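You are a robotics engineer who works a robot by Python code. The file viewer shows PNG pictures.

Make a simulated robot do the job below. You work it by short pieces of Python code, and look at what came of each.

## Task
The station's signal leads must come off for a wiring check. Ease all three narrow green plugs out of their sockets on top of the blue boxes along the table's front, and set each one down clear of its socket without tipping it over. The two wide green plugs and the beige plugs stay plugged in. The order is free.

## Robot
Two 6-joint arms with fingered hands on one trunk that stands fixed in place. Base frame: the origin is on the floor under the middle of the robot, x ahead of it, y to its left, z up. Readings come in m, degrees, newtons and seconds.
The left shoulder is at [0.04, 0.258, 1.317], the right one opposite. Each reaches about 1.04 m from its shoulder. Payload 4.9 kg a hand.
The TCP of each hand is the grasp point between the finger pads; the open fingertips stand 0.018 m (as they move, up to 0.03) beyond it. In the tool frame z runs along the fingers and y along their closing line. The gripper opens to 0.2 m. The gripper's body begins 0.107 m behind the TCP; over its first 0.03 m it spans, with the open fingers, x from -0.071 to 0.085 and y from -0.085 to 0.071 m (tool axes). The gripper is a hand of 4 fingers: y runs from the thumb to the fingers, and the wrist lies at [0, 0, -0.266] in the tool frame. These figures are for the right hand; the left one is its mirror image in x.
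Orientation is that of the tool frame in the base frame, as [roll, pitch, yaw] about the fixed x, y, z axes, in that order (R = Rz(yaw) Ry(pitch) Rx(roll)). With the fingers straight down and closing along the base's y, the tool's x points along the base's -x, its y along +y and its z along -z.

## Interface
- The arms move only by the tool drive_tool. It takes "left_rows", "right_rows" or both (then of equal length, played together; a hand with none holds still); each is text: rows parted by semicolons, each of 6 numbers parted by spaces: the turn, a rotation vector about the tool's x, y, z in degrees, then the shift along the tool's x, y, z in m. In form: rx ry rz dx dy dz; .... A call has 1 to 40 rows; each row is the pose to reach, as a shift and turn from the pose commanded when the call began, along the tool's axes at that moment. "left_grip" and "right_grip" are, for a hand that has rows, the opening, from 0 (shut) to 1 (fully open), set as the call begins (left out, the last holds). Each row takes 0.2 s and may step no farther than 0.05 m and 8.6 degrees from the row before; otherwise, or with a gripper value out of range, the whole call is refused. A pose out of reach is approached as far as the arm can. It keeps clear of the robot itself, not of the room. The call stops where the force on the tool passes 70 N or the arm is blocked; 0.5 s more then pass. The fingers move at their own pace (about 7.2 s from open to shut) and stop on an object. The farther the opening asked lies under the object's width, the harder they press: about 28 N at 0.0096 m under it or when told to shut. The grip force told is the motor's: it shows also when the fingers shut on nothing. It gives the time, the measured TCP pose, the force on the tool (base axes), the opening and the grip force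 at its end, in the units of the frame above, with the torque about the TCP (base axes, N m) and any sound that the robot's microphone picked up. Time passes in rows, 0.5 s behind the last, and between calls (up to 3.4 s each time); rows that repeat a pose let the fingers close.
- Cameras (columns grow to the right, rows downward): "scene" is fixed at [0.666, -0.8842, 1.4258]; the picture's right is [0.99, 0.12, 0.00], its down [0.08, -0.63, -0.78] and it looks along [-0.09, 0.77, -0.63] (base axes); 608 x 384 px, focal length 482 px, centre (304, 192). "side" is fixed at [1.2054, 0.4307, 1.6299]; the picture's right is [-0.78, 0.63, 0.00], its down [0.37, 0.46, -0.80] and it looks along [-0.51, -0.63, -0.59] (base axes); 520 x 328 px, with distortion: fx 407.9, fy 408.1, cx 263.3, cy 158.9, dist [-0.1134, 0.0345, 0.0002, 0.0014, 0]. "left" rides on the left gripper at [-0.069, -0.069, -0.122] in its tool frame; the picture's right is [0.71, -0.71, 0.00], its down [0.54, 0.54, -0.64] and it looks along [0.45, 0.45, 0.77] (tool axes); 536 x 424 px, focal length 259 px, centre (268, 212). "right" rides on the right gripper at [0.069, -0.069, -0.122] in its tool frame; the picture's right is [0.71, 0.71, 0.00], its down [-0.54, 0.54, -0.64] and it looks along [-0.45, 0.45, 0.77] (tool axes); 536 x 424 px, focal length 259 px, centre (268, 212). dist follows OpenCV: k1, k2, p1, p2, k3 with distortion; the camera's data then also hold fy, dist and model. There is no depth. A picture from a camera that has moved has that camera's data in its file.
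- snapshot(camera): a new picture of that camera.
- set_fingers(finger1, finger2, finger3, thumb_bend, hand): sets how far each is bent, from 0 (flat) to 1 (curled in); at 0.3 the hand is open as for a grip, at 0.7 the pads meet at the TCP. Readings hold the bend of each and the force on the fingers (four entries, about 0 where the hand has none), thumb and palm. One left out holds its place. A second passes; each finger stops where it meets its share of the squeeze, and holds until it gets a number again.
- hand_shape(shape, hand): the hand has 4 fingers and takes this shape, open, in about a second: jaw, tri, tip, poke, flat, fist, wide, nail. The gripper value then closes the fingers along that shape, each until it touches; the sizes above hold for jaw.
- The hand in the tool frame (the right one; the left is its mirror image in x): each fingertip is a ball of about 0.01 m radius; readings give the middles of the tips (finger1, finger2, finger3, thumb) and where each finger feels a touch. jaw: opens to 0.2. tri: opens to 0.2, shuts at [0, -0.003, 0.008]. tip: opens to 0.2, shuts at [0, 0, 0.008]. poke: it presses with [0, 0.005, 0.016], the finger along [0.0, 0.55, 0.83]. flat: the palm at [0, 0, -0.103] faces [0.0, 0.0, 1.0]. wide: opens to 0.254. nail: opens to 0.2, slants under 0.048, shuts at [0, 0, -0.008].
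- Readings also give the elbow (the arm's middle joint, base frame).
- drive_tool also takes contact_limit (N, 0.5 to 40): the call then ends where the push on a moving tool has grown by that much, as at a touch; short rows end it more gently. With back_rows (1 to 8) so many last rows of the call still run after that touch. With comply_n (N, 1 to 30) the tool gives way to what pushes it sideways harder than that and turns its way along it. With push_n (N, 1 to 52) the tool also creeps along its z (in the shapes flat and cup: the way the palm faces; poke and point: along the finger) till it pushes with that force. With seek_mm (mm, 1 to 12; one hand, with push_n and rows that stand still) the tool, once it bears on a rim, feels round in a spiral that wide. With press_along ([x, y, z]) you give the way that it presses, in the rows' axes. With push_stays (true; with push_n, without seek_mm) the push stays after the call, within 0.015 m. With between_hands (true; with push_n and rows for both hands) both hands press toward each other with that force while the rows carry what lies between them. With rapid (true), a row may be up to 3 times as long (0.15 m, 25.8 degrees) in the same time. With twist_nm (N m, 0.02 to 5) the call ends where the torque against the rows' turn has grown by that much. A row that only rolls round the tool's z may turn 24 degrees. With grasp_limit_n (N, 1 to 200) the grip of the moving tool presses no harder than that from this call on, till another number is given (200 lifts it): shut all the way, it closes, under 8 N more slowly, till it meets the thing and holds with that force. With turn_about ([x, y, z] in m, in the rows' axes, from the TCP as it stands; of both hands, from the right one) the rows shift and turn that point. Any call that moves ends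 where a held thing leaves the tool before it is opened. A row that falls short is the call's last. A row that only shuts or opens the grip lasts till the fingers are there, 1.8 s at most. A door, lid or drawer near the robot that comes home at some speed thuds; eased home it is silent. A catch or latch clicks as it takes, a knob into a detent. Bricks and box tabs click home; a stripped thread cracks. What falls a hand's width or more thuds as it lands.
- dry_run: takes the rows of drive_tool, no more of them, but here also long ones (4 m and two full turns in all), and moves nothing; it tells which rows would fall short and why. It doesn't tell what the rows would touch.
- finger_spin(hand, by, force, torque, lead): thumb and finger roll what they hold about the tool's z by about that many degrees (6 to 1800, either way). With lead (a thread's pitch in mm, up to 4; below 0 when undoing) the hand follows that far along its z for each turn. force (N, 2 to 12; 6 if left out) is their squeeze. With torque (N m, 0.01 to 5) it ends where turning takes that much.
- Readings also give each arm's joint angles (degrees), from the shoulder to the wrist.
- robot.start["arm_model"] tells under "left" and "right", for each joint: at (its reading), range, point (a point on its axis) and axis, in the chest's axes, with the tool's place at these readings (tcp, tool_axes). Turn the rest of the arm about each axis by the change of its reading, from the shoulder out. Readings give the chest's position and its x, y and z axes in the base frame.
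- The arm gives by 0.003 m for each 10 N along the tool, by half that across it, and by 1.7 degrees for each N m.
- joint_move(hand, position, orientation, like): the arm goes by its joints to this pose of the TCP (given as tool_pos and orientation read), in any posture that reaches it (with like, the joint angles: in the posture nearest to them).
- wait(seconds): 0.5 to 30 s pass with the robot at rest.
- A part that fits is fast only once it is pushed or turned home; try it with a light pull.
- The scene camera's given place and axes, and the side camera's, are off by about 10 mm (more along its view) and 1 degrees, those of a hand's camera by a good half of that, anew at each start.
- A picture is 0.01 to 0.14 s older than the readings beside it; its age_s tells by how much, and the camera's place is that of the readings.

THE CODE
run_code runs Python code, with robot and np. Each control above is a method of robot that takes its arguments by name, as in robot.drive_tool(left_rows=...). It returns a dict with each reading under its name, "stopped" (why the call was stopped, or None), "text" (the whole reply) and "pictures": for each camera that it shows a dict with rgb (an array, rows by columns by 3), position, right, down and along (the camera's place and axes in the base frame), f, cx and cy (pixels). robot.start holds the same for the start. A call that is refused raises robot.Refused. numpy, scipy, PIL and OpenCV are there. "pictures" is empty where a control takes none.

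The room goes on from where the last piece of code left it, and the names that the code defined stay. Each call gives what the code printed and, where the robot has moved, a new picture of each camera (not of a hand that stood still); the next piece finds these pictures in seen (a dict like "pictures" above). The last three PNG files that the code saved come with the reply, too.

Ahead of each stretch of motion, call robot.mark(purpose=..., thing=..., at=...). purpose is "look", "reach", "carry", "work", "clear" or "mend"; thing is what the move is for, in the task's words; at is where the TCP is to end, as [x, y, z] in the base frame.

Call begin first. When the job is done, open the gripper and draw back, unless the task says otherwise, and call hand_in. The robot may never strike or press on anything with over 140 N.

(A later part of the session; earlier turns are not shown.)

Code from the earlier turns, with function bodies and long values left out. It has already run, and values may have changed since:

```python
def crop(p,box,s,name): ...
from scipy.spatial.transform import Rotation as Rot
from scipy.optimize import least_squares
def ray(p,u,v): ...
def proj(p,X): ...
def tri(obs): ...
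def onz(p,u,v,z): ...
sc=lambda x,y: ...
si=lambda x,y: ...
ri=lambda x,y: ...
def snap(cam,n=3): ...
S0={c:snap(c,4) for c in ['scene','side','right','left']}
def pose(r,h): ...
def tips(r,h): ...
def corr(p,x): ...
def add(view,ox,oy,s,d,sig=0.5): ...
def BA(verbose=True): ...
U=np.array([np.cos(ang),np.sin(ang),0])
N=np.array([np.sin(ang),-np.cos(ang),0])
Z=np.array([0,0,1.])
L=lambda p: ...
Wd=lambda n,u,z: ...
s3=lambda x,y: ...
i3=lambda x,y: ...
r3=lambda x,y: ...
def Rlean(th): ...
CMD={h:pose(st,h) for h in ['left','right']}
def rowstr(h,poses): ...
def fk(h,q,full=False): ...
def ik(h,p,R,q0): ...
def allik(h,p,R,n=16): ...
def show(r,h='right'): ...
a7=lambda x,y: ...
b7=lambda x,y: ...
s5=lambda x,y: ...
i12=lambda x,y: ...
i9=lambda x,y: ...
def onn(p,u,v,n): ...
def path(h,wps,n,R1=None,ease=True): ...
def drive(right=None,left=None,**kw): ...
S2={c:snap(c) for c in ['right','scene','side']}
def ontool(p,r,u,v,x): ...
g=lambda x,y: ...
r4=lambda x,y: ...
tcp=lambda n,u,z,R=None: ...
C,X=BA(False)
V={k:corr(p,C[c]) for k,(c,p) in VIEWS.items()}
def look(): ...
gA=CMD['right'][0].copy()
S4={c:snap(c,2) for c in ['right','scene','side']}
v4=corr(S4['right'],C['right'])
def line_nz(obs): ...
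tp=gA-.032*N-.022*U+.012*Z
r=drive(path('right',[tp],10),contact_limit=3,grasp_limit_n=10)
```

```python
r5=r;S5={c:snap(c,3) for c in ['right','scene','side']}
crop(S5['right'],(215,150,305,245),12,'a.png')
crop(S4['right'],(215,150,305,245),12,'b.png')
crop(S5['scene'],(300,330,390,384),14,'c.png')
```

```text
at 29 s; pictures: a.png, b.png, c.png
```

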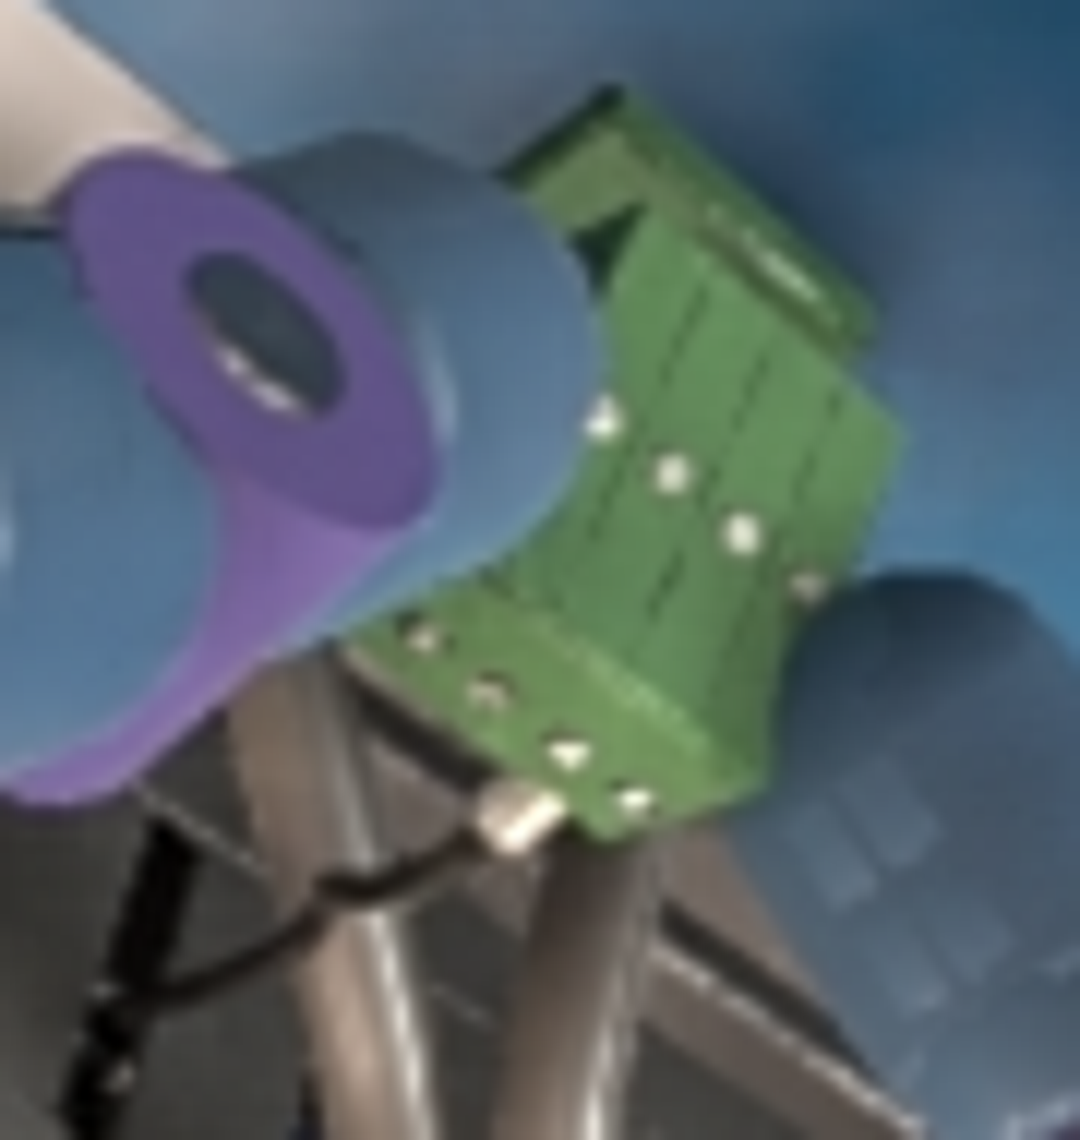

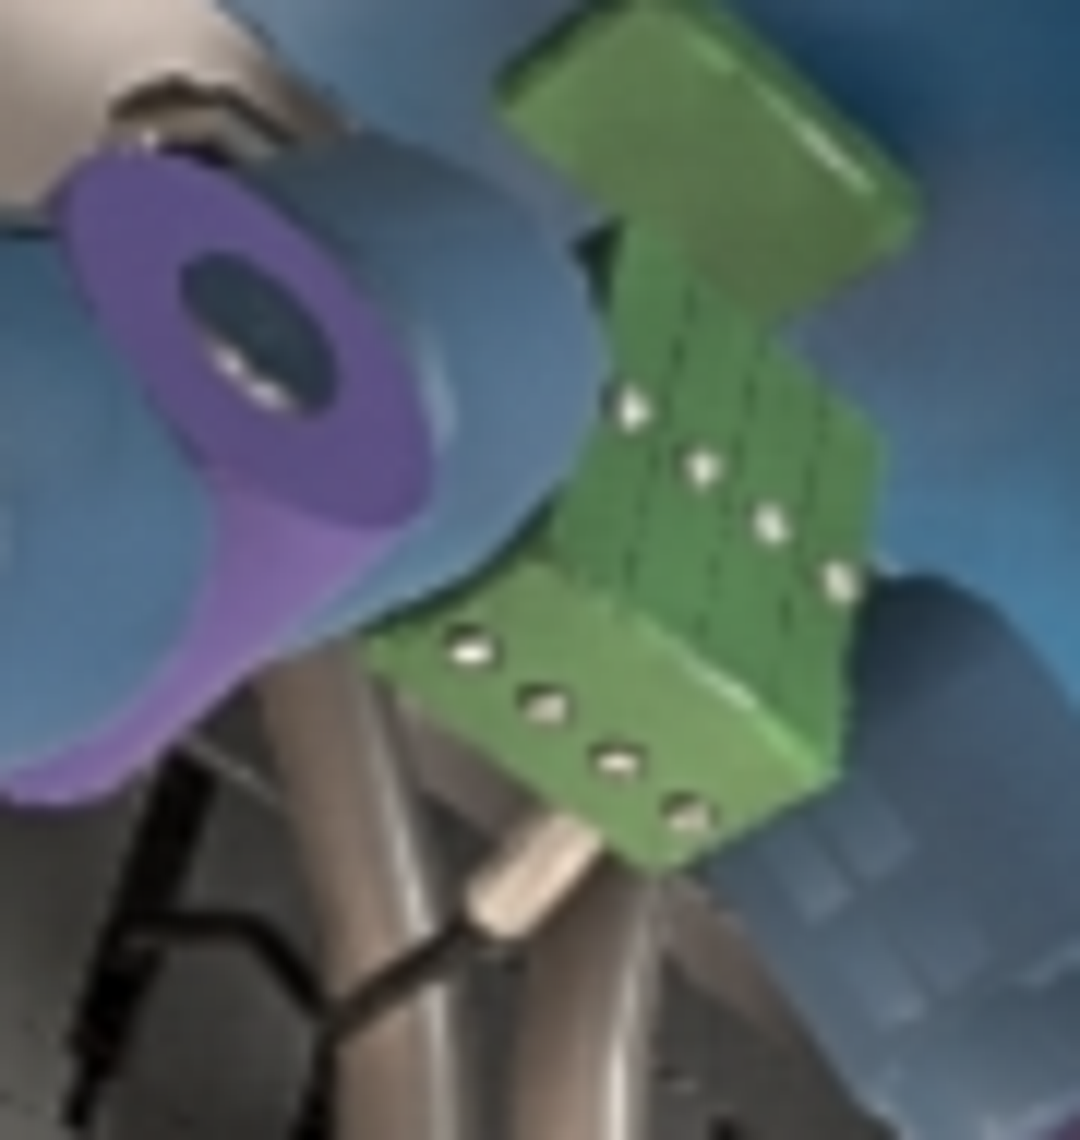

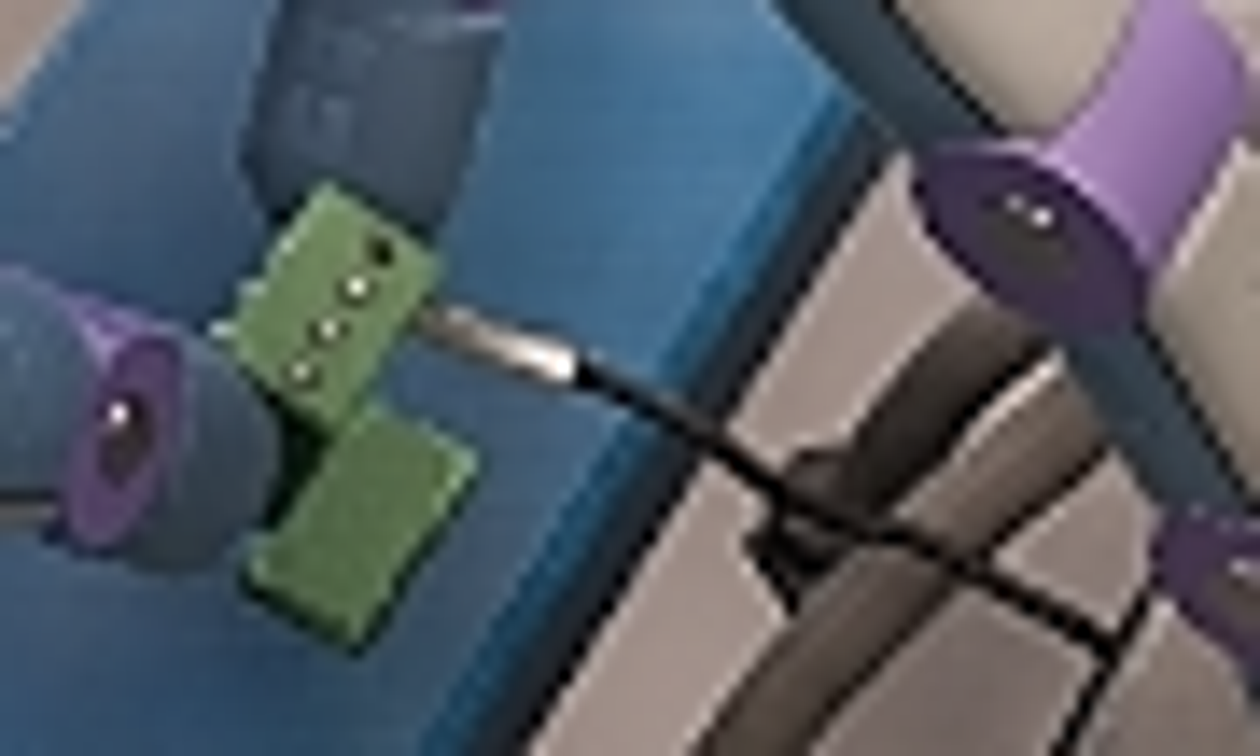

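```python
BL=np.stack([N,U,Z],1)
v5=corr(S5['right'],C['right'])
h12=lambda v,x,y:(v,215+x/12,150+y/12)
ztop=.8396+.0175
M={}
for k,q in zip(['s0','s1','s2','s3','tf1','tb1'],[(470,651),(546,706),(618,761),(688,816),(838,776),(655,878)]):M[k]=L(onz(*h12(v4,*q),ztop))
for k,q in zip(['f0','f1','f2','f3'],[(632,408),(702,466),(770,525),(840,581)]):M[k]=onn(*h12(v4,*q),-.0104)
for k,q in zip(['b0','b1'],[(622,215),(886,436)]):M[k]=onn(*h12(v4,*q),-.0102)
for k in M:print(k,M[k])
c0=np.array([-.0035,0,ztop]);M={k:v-c0 for k,v in M.items()}
def fitplug(obs,c):
    # obs: (name,view,u,v); scene view gets a free 2D offset
    def res(x):
        R=Rot.from_rotvec(x[3:6]).as_matrix();o=[]
        for k,v,a,b in obs:
            e=proj(v,Wd(*(x[:3]+R@M[k])))-[a,b]
            if v['f']>400:e=e-x[6:8]
            o.append(e*(1 if k[0] in 'sf' else .6))
        return np.r_[np.concatenate(o),x[6:8]*.3]
    s=least_squares(res,np.r_[c,0,0,0,0,0]);x=s.x
    print('top centre',x[:3],'euler n,u,z',Rot.from_rotvec(x[3:6]).as_euler('xyz',degrees=True).round(1),'off',x[6:],'rms',np.sqrt(np.mean(s.fun**2)))
    return Wd(*x[:3]),BL@Rot.from_rotvec(x[3:6]).as_matrix()
ob=[(k,)+h12(v5,*q) for k,q in {'s0':(424,636),'s1':(493,693),'s2':(567,748),'s3':(634,799),'f0':(603,417),'f1':(673,472),'f2':(741,534),'f3':(808,586),'b0':(645,203),'b1':(908,430),'tb1':(605,846),'tf1':(768,782)}.items()]
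fitplug(ob,c0)
ob+=[(k,V['sc0'],300+q[0]/14,330+q[1]/14) for k,q in {'s0':(303,372),'s1':(329,330),'s2':(356,288),'s3':(380,248),'tf1':(328,183),'tb1':(443,268)}.items()]
pp,Rp=fitplug(ob,c0)
anc=tri([h12(v5,120,1002),h12(v4,122,922),(V['r3'],150+368/5,90+757/5),r4(580,668),a7(445,795)]);print('anchor',L(anc[0]),anc[1],onn(*h12(v5,120,1002),.074))
fe=tri([h12(v5,500,830),(V['sc0'],300+578/14,330+368/14)]);print('ferrule',L(fe[0]),fe[1],Rp.T@(fe[0]-pp))
fe0=tri([(V['r3'],150+542/5,90+672/5),(V['sc0'],300+626/14,330+405/14)]);print('ferrule0',L(fe0[0]))
for nm,o in {'foot1':[r4(603,442),a7(455,515),r3(677,549),(v4,700/3,487/3)],'foot2':[a7(635,672),s5(338,1092)]}.items():print(nm,L(tri(o)[0]))
```

```text
s0 [-0.0007 -0.0073  0.8571]
s1 [-0.0008 -0.0023  0.8571]
s2 [-0.0008  0.0028  0.8571]
s3 [-0.0007  0.008   0.8571]
tf1 [-0.0091  0.0104  0.8571]
tb1 [0.0044 0.0106 0.8571]
f0 [-0.0104 -0.0077  0.8463]
f1 [-0.0104 -0.0028  0.8463]
f2 [-0.0104  0.0023  0.8464]
f3 [-0.0104  0.0075  0.8463]
b0 [-0.0102 -0.0108  0.8339]
b1 [-0.0102  0.0095  0.8333]
top centre [-0.0073 -0.0048  0.8545] euler n,u,z [ 2.1 14.1  0.8] off [0. 0.] rms 0.1935942664727574
top centre [-0.0067 -0.0044  0.8539] euler n,u,z [ 1.8 14.4  0.7] off [-1.1098 -1.4184] rms 0.21930955523754322
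anchor [0.0713 0.0159 0.8253] [array([-0.5, -0.8]), array([1. , 0.1]), array([-0.2,  0.4]), array([-0.3,  0.3]), array([-0.,  0.])] [0.074  0.0179 0.8238]
ferrule [0.0162 0.0089 0.8411] [array([-0.5, -0.7]), array([ 0.2, -0.5])] [ 0.0255  0.0128 -0.007 ]
ferrule0 [0.0201 0.0112 0.8341]
foot1 [ 0.0307 -0.0182  0.8009]
foot2 [0.0328 0.0288 0.7991]
at 29 s; pictures: none, as the robot has not moved
```

```python
def curve(v1,pl1,v2,pl2):
    pl2=np.array(pl2,float);t=np.linspace(0,len(pl2)-1,200);q=np.stack([np.interp(t,range(len(pl2)),pl2[:,i]) for i in(0,1)],1)
    rs=[ray(v2,*a) for a in q];out=[]
    for a in pl1:
        o,d=ray(v1,*a);ds=[abs((o2-o)@np.cross(d,d2))/np.linalg.norm(np.cross(d,d2)) for o2,d2 in rs];i=np.argmin(ds)
        out.append(np.r_[L(tri([(v1,*a),(v2,*q[i])])[0]),ds[i]])
    return np.array(out)
f3=lambda pl:[(150+x/5,90+y/5) for x,y in pl];fs=lambda pl:[(290+x/5,150+y/5) for x,y in pl]
print(curve(V['r3'],f3([(420,560),(440,650),(470,760),(482,850),(478,950),(455,1020),(400,1100)]),V['sc0'],fs([(290,1200),(315,1165),(370,1110),(430,1050),(490,1005),(520,990),(600,1000),(700,1005)])))
print(curve(V['r3'],f3([(590,670),(570,760),(560,860),(580,960),(580,1050),(540,1110)]),V['sc0'],fs([(338,1090),(380,1035),(450,985),(520,935),(550,920),(650,935),(740,975)])))
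print(curve(V['r3'],f3([(520,700),(495,745),(482,798),(440,778),(405,757)]),V['sc0'],fs([(272,1046),(310,1052),(360,1048),(392,1055),(410,1095),(445,1130)])))
print(curve(v5,[(215+x/12,150+y/12) for x,y in[(430,865),(370,892),(325,888),(300,935),(220,982)]],V['sc0'],[(300+x/14,330+y/14) for x,y in [(578,368),(700,430),(790,500),(850,528),(910,540),(1115,652)]]))
crop(S0['scene'],(330,310,440,384),12,'a.png')
crop(S5['side'],(185,140,240,190),20,'b.png')
crop(S5['right'],(200,190,310,330),9,'c.png')
```

```text
[[ 0.04   -0.0019  0.811   0.0001]
 [ 0.0453  0.0088  0.8191  0.0002]
 [ 0.0522  0.0235  0.8286  0.0001]
 [ 0.0586  0.0341  0.8376  0.0001]
 [ 0.0675  0.0439  0.8486  0.    ]
 [ 0.0912  0.0588  0.8492  0.    ]
 [ 0.1143  0.066   0.8567  0.0009]]
[[0.0366 0.0321 0.8118 0.0001]
 [0.0415 0.0351 0.826  0.0002]
 [0.0502 0.0436 0.8372 0.0002]
 [0.0605 0.0599 0.8449 0.0002]
 [0.0709 0.0717 0.8537 0.0001]
 [0.0725 0.0651 0.8652 0.0029]]
[[0.0275 0.0136 0.8341 0.    ]
 [0.0352 0.0164 0.8371 0.    ]
 [0.0484 0.0244 0.8362 0.0014]
 [0.036  0.0093 0.8467 0.    ]
 [0.0636 0.0185 0.8265 0.    ]]
[[0.0175 0.0057 0.8457 0.0006]
 [0.0214 0.0048 0.8469 0.    ]
 [0.0465 0.0167 0.8266 0.    ]
 [0.0279 0.0047 0.8472 0.    ]
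 [0.0327 0.0029 0.8498 0.    ]]
at 29 s; pictures: a.png, b.png, c.png
```

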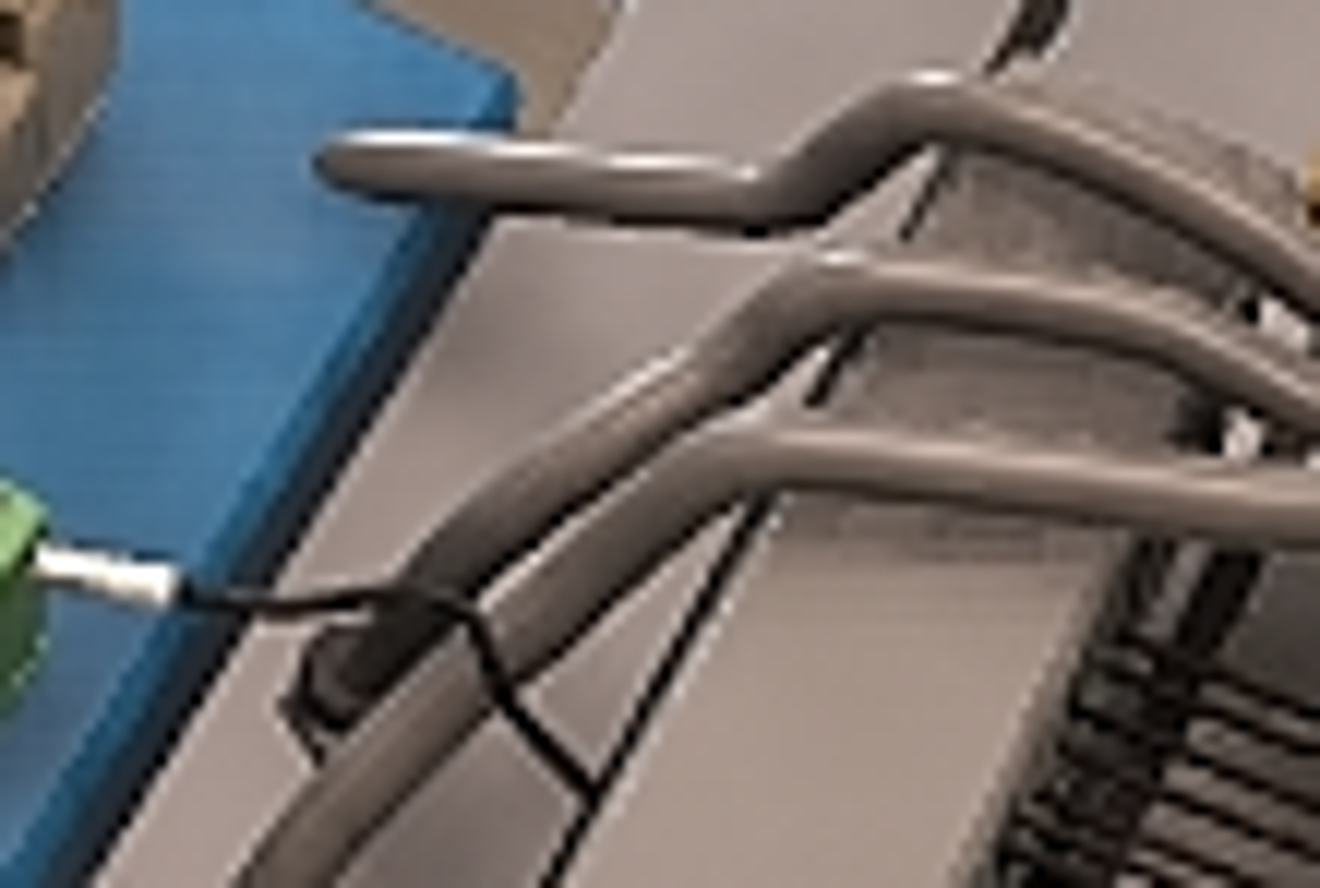

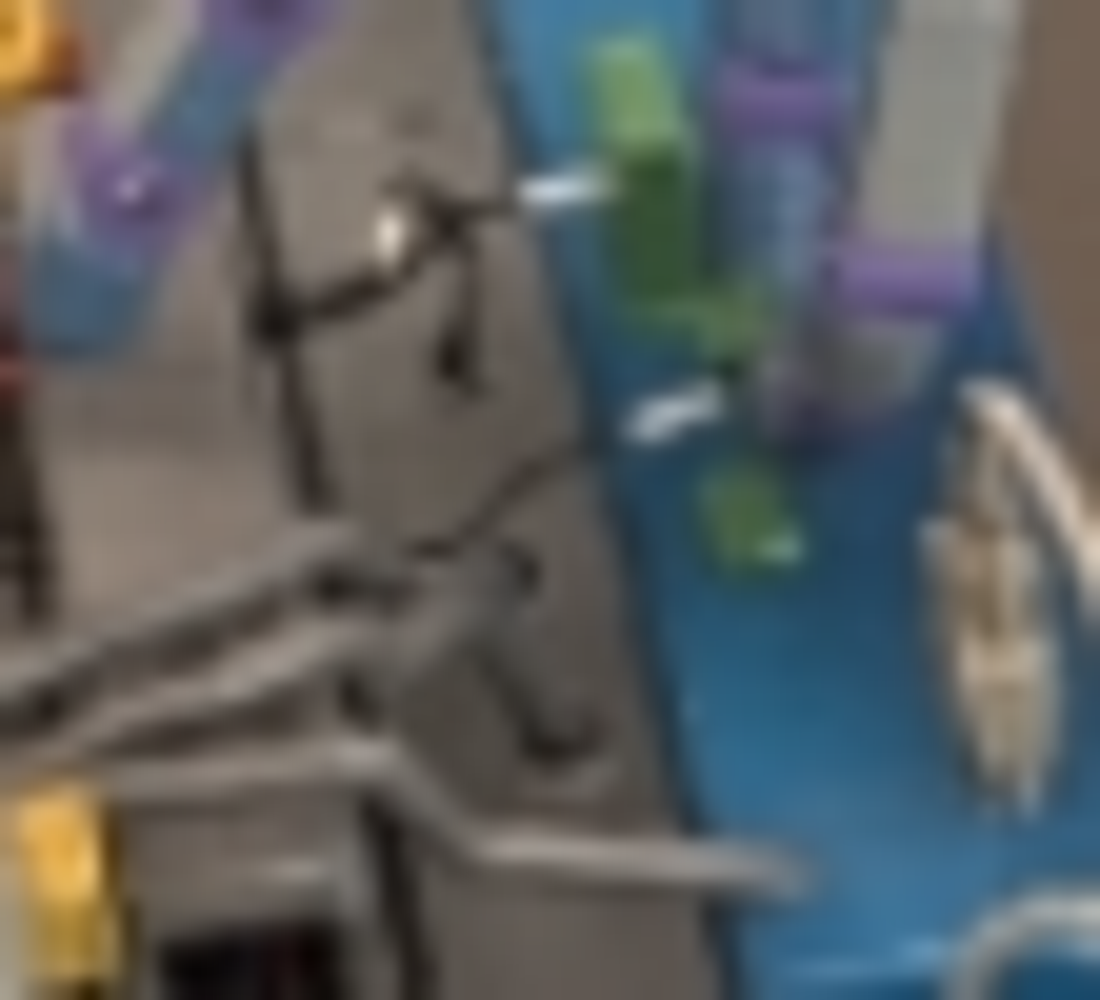

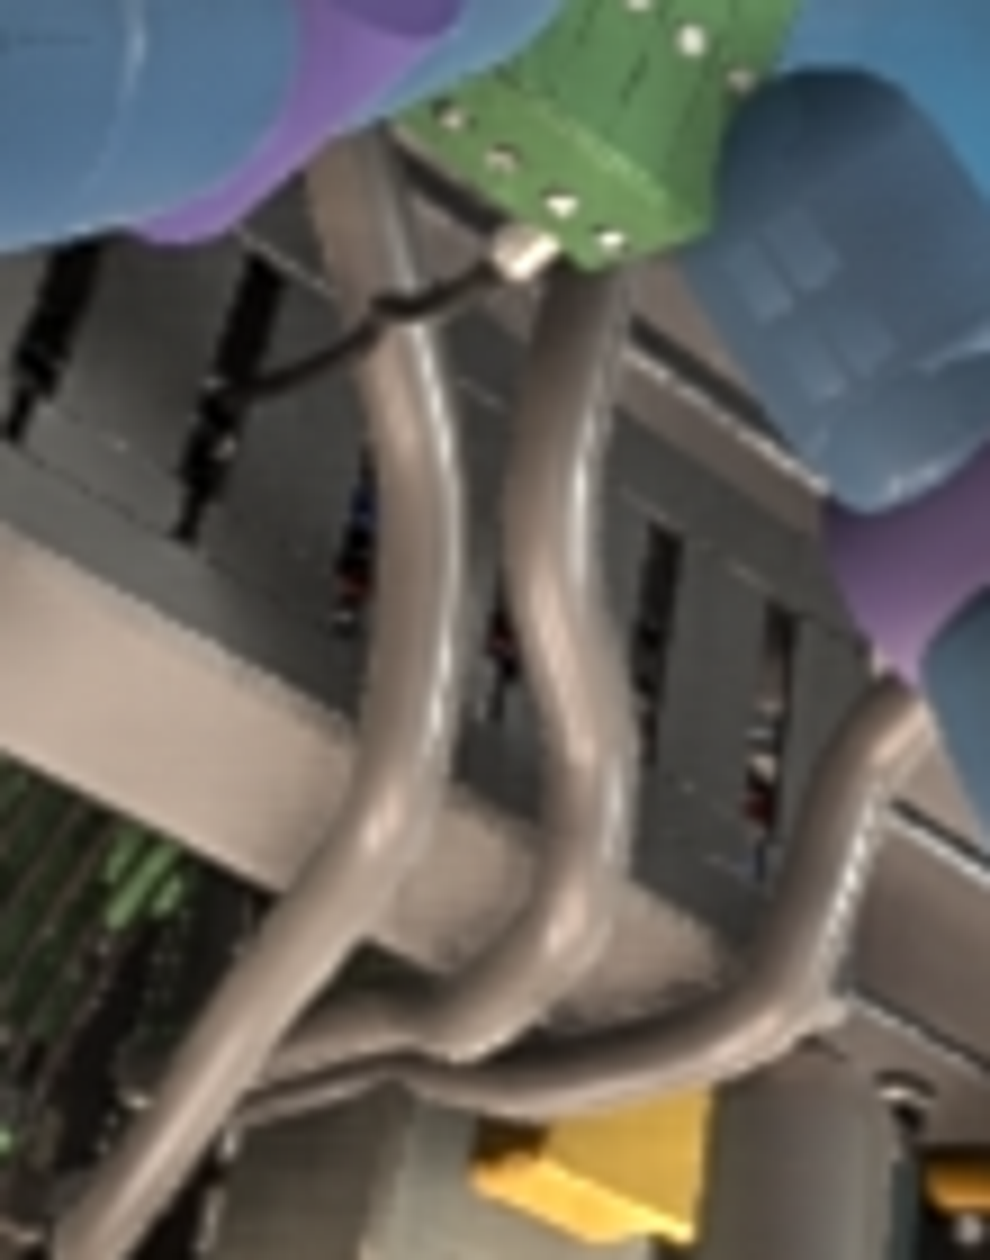

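```python
fa=lambda pl:[(160+x/7,45+y/7) for x,y in pl];fb=lambda pl:[(310+x/7,140+y/7) for x,y in pl]
cab1=curve(V['r1'],fa([(903,920),(940,1000),(1020,1055),(1120,1075),(1220,1050)])+fb([(270,300),(340,190)]),V['sc0'],fs([(207,750),(220,680),(245,620),(268,583),(262,630),(260,668),(300,625),(318,570)]))
cab2=curve(V['r1'],fb([(368,690),(355,760),(300,788),(230,755),(185,690),(200,590),(290,505),(400,440),(470,370),(465,260)]),V['sc0'],fs([(450,420),(453,380),(458,360),(478,405),(492,470),(482,515),(440,527),(370,523),(332,533),(318,570)]))
cab3=curve(V['l0'],[(90+x/6,y/6) for x,y in[(775,85),(735,160),(710,260),(700,350),(728,458)]],V['si0'],[(205+x/9,200+y/9) for x,y in[(548,620),(548,565),(570,560),(640,650),(715,770),(750,920),(780,1050)]])
print(cab1,cab2,cab3,sep='\n')
def seg(pl,r,step=.002):
    pl=np.array(pl,float);o=[]
    for a,b in zip(pl[:-1],pl[1:]):
        for t in np.linspace(0,1,int(np.linalg.norm(b-a)/step)+2):o.append(np.r_[a+(b-a)*t,r])
    return np.array(o)
def handpts(w):
    d=(w-.037)/2
    H={'f2':np.r_[seg([(0,.0285+d,.008),(0,.043+.87*d,-.0137)],.0103),seg([(0,.043+.87*d,-.0137),(0,.060+.5*d,-.05),(0,.055,-.115)],.0125)],
       'th':np.r_[seg([(0,-.0285-d,.008),(0,-.043-.87*d,-.018)],.0108),seg([(0,-.043-.87*d,-.018),(0,-.067-.5*d,-.049),(0,-.055,-.115)],.0135)]}
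    for k,s in(('near',1),('far',-1)):
        H[k]=np.r_[seg([(s*.115,0,.006),(s*.112,0,-.02),(s*.097,0,-.057),(s*.055,0,-.115)],.012),seg([(s*.145,0,-.013),(s*.055,0,-.115)],.012)]
    return H
BOX={'W1':((-.005,-.0965,.8),(.009,-.060,.848)),'W2':((-.009,.3255,.8),(.005,.362,.853)),
'box1':((-.061,-.243,.73),(.015,.114,.81)),'box2':((-.061,.192,.73),(.015,.529,.811)),
'duct1':((.073,-.10,.79),(.108,.11,.852)),'duct2':((.073,.31,.79),(.108,.53,.852)),
'beige1':((-.04,.049,.8),(-.022,.085,.863)),'beige2':((-.04,.209,.8),(-.022,.245,.863)),'beige3':((-.04,.462,.8),(-.022,.498,.863)),
'reg1':((.12,.11,.79),(.22,.215,.98)),'reg2':((.12,.53,.79),(.22,.635,.98)),'white':((.15,.28,.79),(.21,.33,.875))}
CAB={'cab1':seg(np.r_[[[-.031,.067,.86]],cab1[:,:3]],.003),'cab2':seg(np.r_[[[-.031,.227,.86]],cab2[:,:3]],.003),'cab3':seg(np.r_[[[-.031,.48,.86]],cab3[:,:3]],.003),
'tube2':seg([(.033,.029,.8),(.0415,.035,.826),(.05,.044,.837),(.071,.072,.854),(.11,.08,.856)],.004),'tube1':seg([(.031,-.018,.8),(.052,.0235,.829),(.07,.046,.853),(.185,.09,.871)],.004),'tube3':seg([(.002,.089,.812),(.05,.1,.82),(.073,.105,.853)],.004),
'tubeC':seg([(.033,.44,.8),(.04,.45,.835),(.072,.465,.855),(.185,.51,.871)],.004)}
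def clear(p,R,w,thr=.015):
    out={}
    for k,H in handpts(w).items():
        Q=L(p+H[:,:3]@R.T)
        for b,(lo,hi) in BOX.items():
            d=(np.linalg.norm(np.maximum(np.maximum(np.array(lo)-Q,Q-np.array(hi)),0),axis=1)-H[:,3]).min()
            if d<thr:out[k+'-'+b]=round(d*1000,1)
        for b,c in CAB.items():
            d=(np.linalg.norm(Q[:,None]-c[None,:,:3],axis=2)-H[:,3:4]-c[None,:,3]).min()
            if d<thr:out[k+'-'+b]=round(d*1000,1)
    return {k:float(v) for k,v in out.items()}
ph,Rh=pose(r5,'right');GR=(Rh.T@(pp-ph),Rh.T@Rp)
def hand_for(n,u,ztop,yaw):
    Rt=BL@Rot.from_euler('z',yaw,degrees=True).as_matrix();R=Rt@GR[1].T
    return Wd(n,u,ztop)-R@GR[0],R
for yaw in [-20,-30,-40]:
    p,R=hand_for(0,.036,.835,yaw);print(yaw,L(p),clear(p,R,.03),ik('right',p,R,r5['right_joint angles']))
p,R=hand_for(0,.036,.844,-30)
ps=path('right',[hand_for(.001,.012,.851,-15)[0],p],12,R)
for p,R in ps:
    fe=L(p+R@(GR[0]+GR[1]@[.0225,.012,-.005]));print(L(p),np.linalg.norm(fe-[.072,.016,.825]).round(4),clear(p,R,.019,.01))
print(robot.dry_run(right_rows=rowstr('right',ps))['text'])
```

```text
[[-0.0308  0.0666  0.8761  0.    ]
 [-0.0329  0.077   0.8875  0.0001]
 [-0.0323  0.098   0.884   0.    ]
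 [-0.0408  0.1149  0.88    0.0001]
 [-0.039   0.1433  0.8519  0.    ]
 [-0.0485  0.1598  0.8205  0.    ]
 [-0.0609  0.1637  0.7917  0.    ]]
[[-0.0262  0.2366  0.865   0.0001]
 [-0.0307  0.2255  0.8898  0.    ]
 [-0.0261  0.2134  0.9019  0.    ]
 [-0.0207  0.197   0.9019  0.0001]
 [-0.0069  0.1986  0.8819  0.0001]
 [-0.0073  0.1997  0.8554  0.0001]
 [-0.0286  0.2001  0.8392  0.    ]
 [-0.0475  0.2114  0.8205  0.0001]
 [-0.0634  0.212   0.8069  0.0001]
 [-0.0669  0.2072  0.7851  0.0091]]
[[-0.0301  0.4823  0.8844  0.    ]
 [-0.0331  0.4928  0.8934  0.0002]
 [-0.0394  0.5069  0.8893  0.0001]
 [-0.047   0.5206  0.8795  0.0002]
 [-0.0643  0.5486  0.8149  0.0001]]
-20 [-0.0048  0.0371  0.8328] {'f2-box1': 4.7, 'f2-beige1': 8.8, 'f2-cab1': 6.3, 'th-box1': 5.5, 'far-duct1': 14.7} (array([  17.6096,   15.7824,    0.    ,   89.319 ,   30.5778, -107.7164,
        -13.2061]), np.float64(7.540011483862709e-12))
-30 [-0.0046  0.0379  0.8328] {'f2-box1': 4.7, 'th-box1': 5.5, 'far-duct1': 14.7} (array([  20.2702,   13.2184,    0.    ,   86.2106,   27.1321, -111.7211,
         -2.7545]), np.float64(3.6035039726212255e-13))
-40 [-0.0042  0.0386  0.8328] {'f2-box1': 4.7, 'th-box1': 5.5, 'near-box1': 8.4, 'far-duct1': 14.7} (array([  23.268 ,   11.2018,    0.    ,   82.3163,   24.8512, -115.7608,
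          7.979 ]), np.float64(6.599372912732246e-13))
[-0.0116 -0.0042  0.8527] 0.061 {'f2-beige1': 5.8, 'far-duct1': 7.3}
[-0.0103 -0.002   0.8522] 0.0592 {'f2-beige1': 4.6, 'far-duct1': 8.3}
[-0.0085  0.0013  0.8515] 0.0565 {'f2-beige1': 3.8, 'far-duct1': 9.8}
[-0.0064  0.0055  0.8505] 0.0536 {'f2-beige1': 4.7}
[-0.0046  0.0103  0.8494] 0.051 {'f2-beige1': 7.3}
[-0.0033  0.0156  0.848 ] 0.0493 {}
[-0.0029  0.021   0.8466] 0.0488 {}
[-0.0031  0.0262  0.8451] 0.0491 {}
[-0.0036  0.0308  0.8438] 0.0501 {}
[-0.0041  0.0345  0.8427] 0.0511 {}
[-0.0044  0.037   0.842 ] 0.0519 {}
[-0.0046  0.0379  0.8418] 0.0522 {}
every row is in reach
right fingertips at the last pose, as now bent (base frame): [[0.59, -0.375, 0.785], [0.665, -0.45, 0.834], [0.709, -0.544, 0.888], [0.636, -0.47, 0.835]]
at 29 s; pictures: scene, side
```

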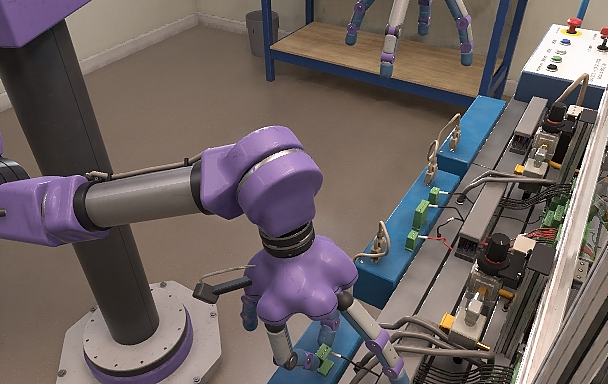

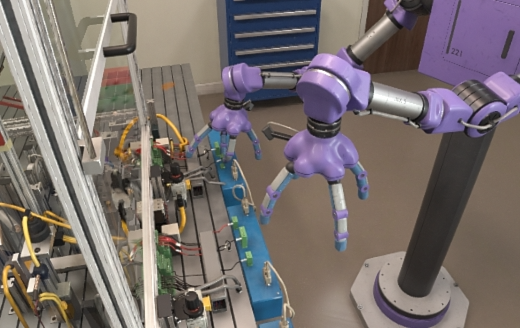

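```python
p,R=hand_for(0,.036,.842,-30)
ps=path('right',[hand_for(.003,.011,.851,-15)[0],p],14,R)
robot.mark(purpose='carry',thing='first narrow green plug',at=hand_for(0,.036,.835,-30)[0].tolist())
r=drive(ps,contact_limit=3)
def look2():
    S={c:snap(c,2) for c in ['right','scene']}
    crop(S['right'],(215,150,305,245),12,'a.png')
    crop(S['right'],(150,90,400,330),4,'c.png')
    c=proj(corr(S['scene'],C['scene']),CMD['right'][0]).astype(int)
    print('scene crop origin',c[0]-40,c[1]-35,'x12')
    crop(S['scene'],(c[0]-40,c[1]-35,c[0]+60,min(c[1]+45,384)),12,'b.png')
    return S
S6=look2();r6=r
```

```text
t 32.1 stop None L [-0.005   0.0371  0.8407] rot [ 11.5 -13.8  28.3] F(n,u,z) [0.  0.  0.6] w 0.0167 gf 9.6 [0.1, 9.4, 0.0, 0.1, 9.5, 0.1]
   tips [[0.0068, 0.0505, 0.8328], [-0.0111, 0.0198, 0.8332]] q [20.6, 13.3, 0.0, 86.9, 28.0, -113.1, -2.3] ['right_touch: [-, [-0.0004, 0.0107, 0.0079], -, [0.0001, -0.011, 0.008]]']
scene crop origin 298 298 x12
at 32 s; pictures: scene, right, side, a.png, c.png, b.png
```

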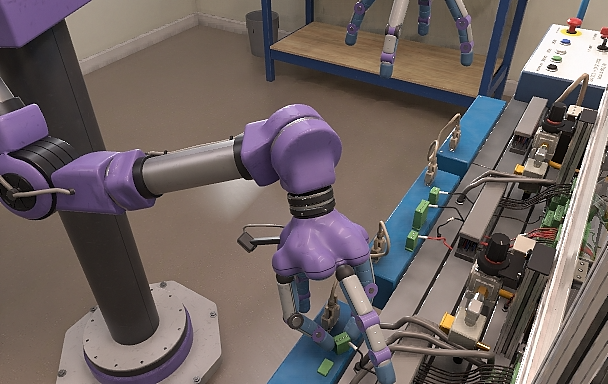

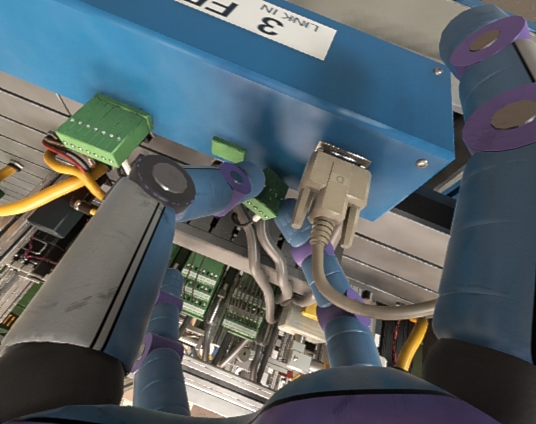

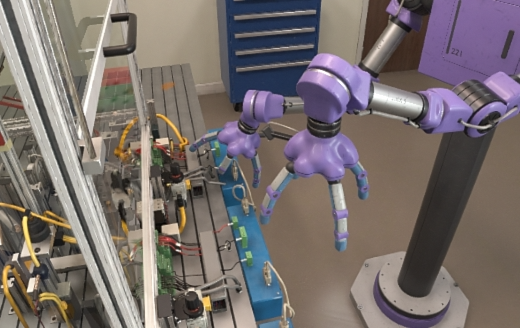

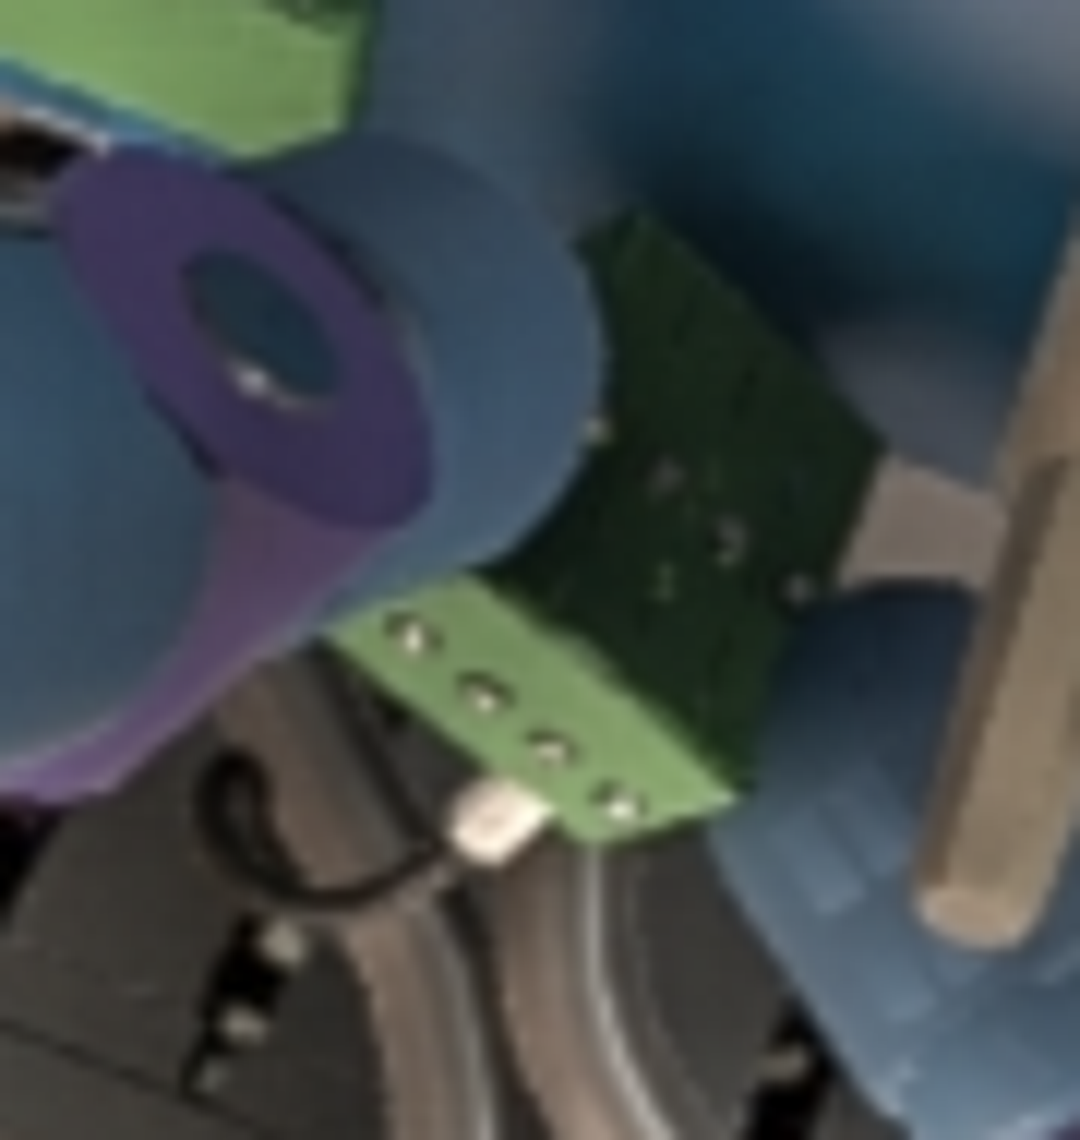

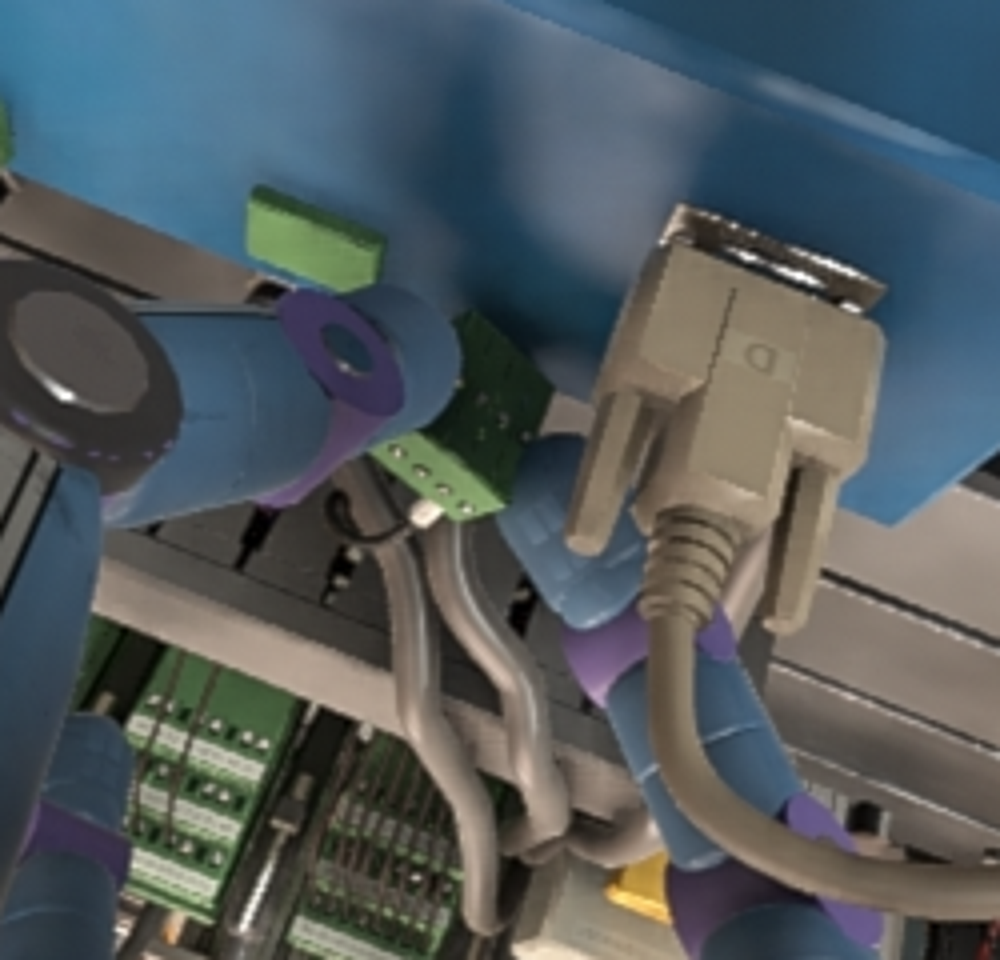

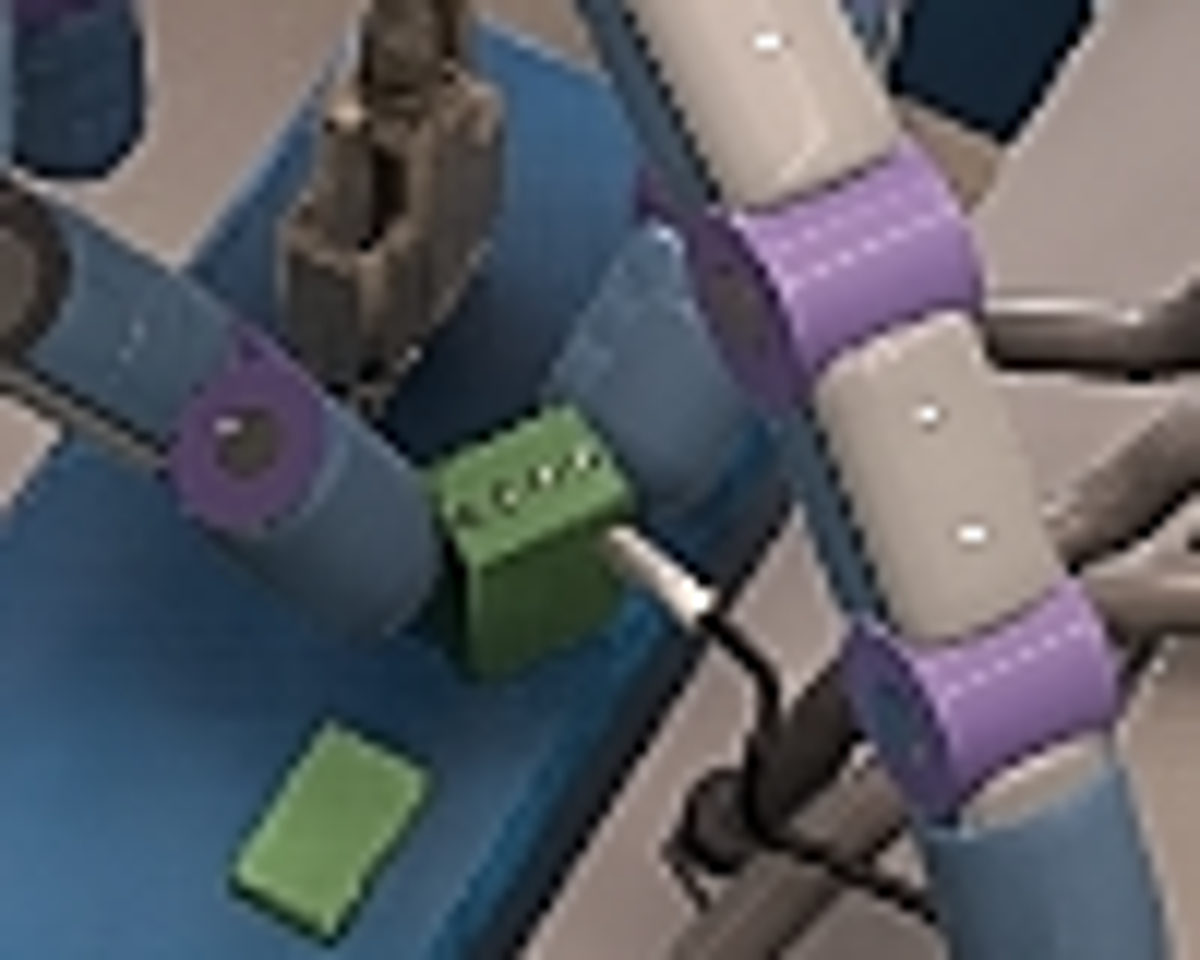

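```python
v6=corr(S6['right'],C['right'])
ob=[(k,)+h12(v6,*q) for k,q in {'s0':(413,637),'s1':(484,696),'s2':(552,749),'s3':(621,802),'f0':(595,425),'f1':(663,476),'f2':(731,538),'f3':(797,590),'b0':(636,207),'b1':(887,441),'tb1':(590,850),'tf1':(745,795)}.items()]
ob+=[(k,V['sc0'],298+q[0]/12,298+q[1]/12) for k,q in {'s0':(470,512),'s3':(586,463),'tf1':(568,405),'tb1':(632,500)}.items()]
fitplug(ob,[0,.036,.842])
r=drive(path('right',[CMD['right'][0]-.011*Z],9,ease=False),contact_limit=2)
S7=look2()
```

```text
top centre [0.0007 0.0339 0.8418] euler n,u,z [ -0.2  -0.4 -31.8] off [-0.5916 -0.8428] rms 0.23270238795026307
t 34.0 stop stopped in row 7 (right hand): the force on the tool changed by as much as was asked; the commanded pose now lies on the row's line, as far along as the tool got L [-0.0045  0.0373  0.8348] rot [ 11.4 -13.8  28.2] F(n,u,z) [-0.3 -0.   0.6] w 0.0167 gf 9.9 [0.0, 9.6, 0.0, 0.0, 9.8, 0.0]
   tips [[0.0072, 0.0507, 0.8269], [-0.0106, 0.02, 0.8273]] q [20.3, 13.2, 0.0, 86.3, 27.2, -111.9, -2.8] ['right_touch: [-, [0.0, 0.0105, 0.0078], -, [0.0009, -0.0107, 0.008]]']
scene crop origin 297 301 x12
at 34 s; pictures: scene, right, side, a.png, c.png, b.png
```

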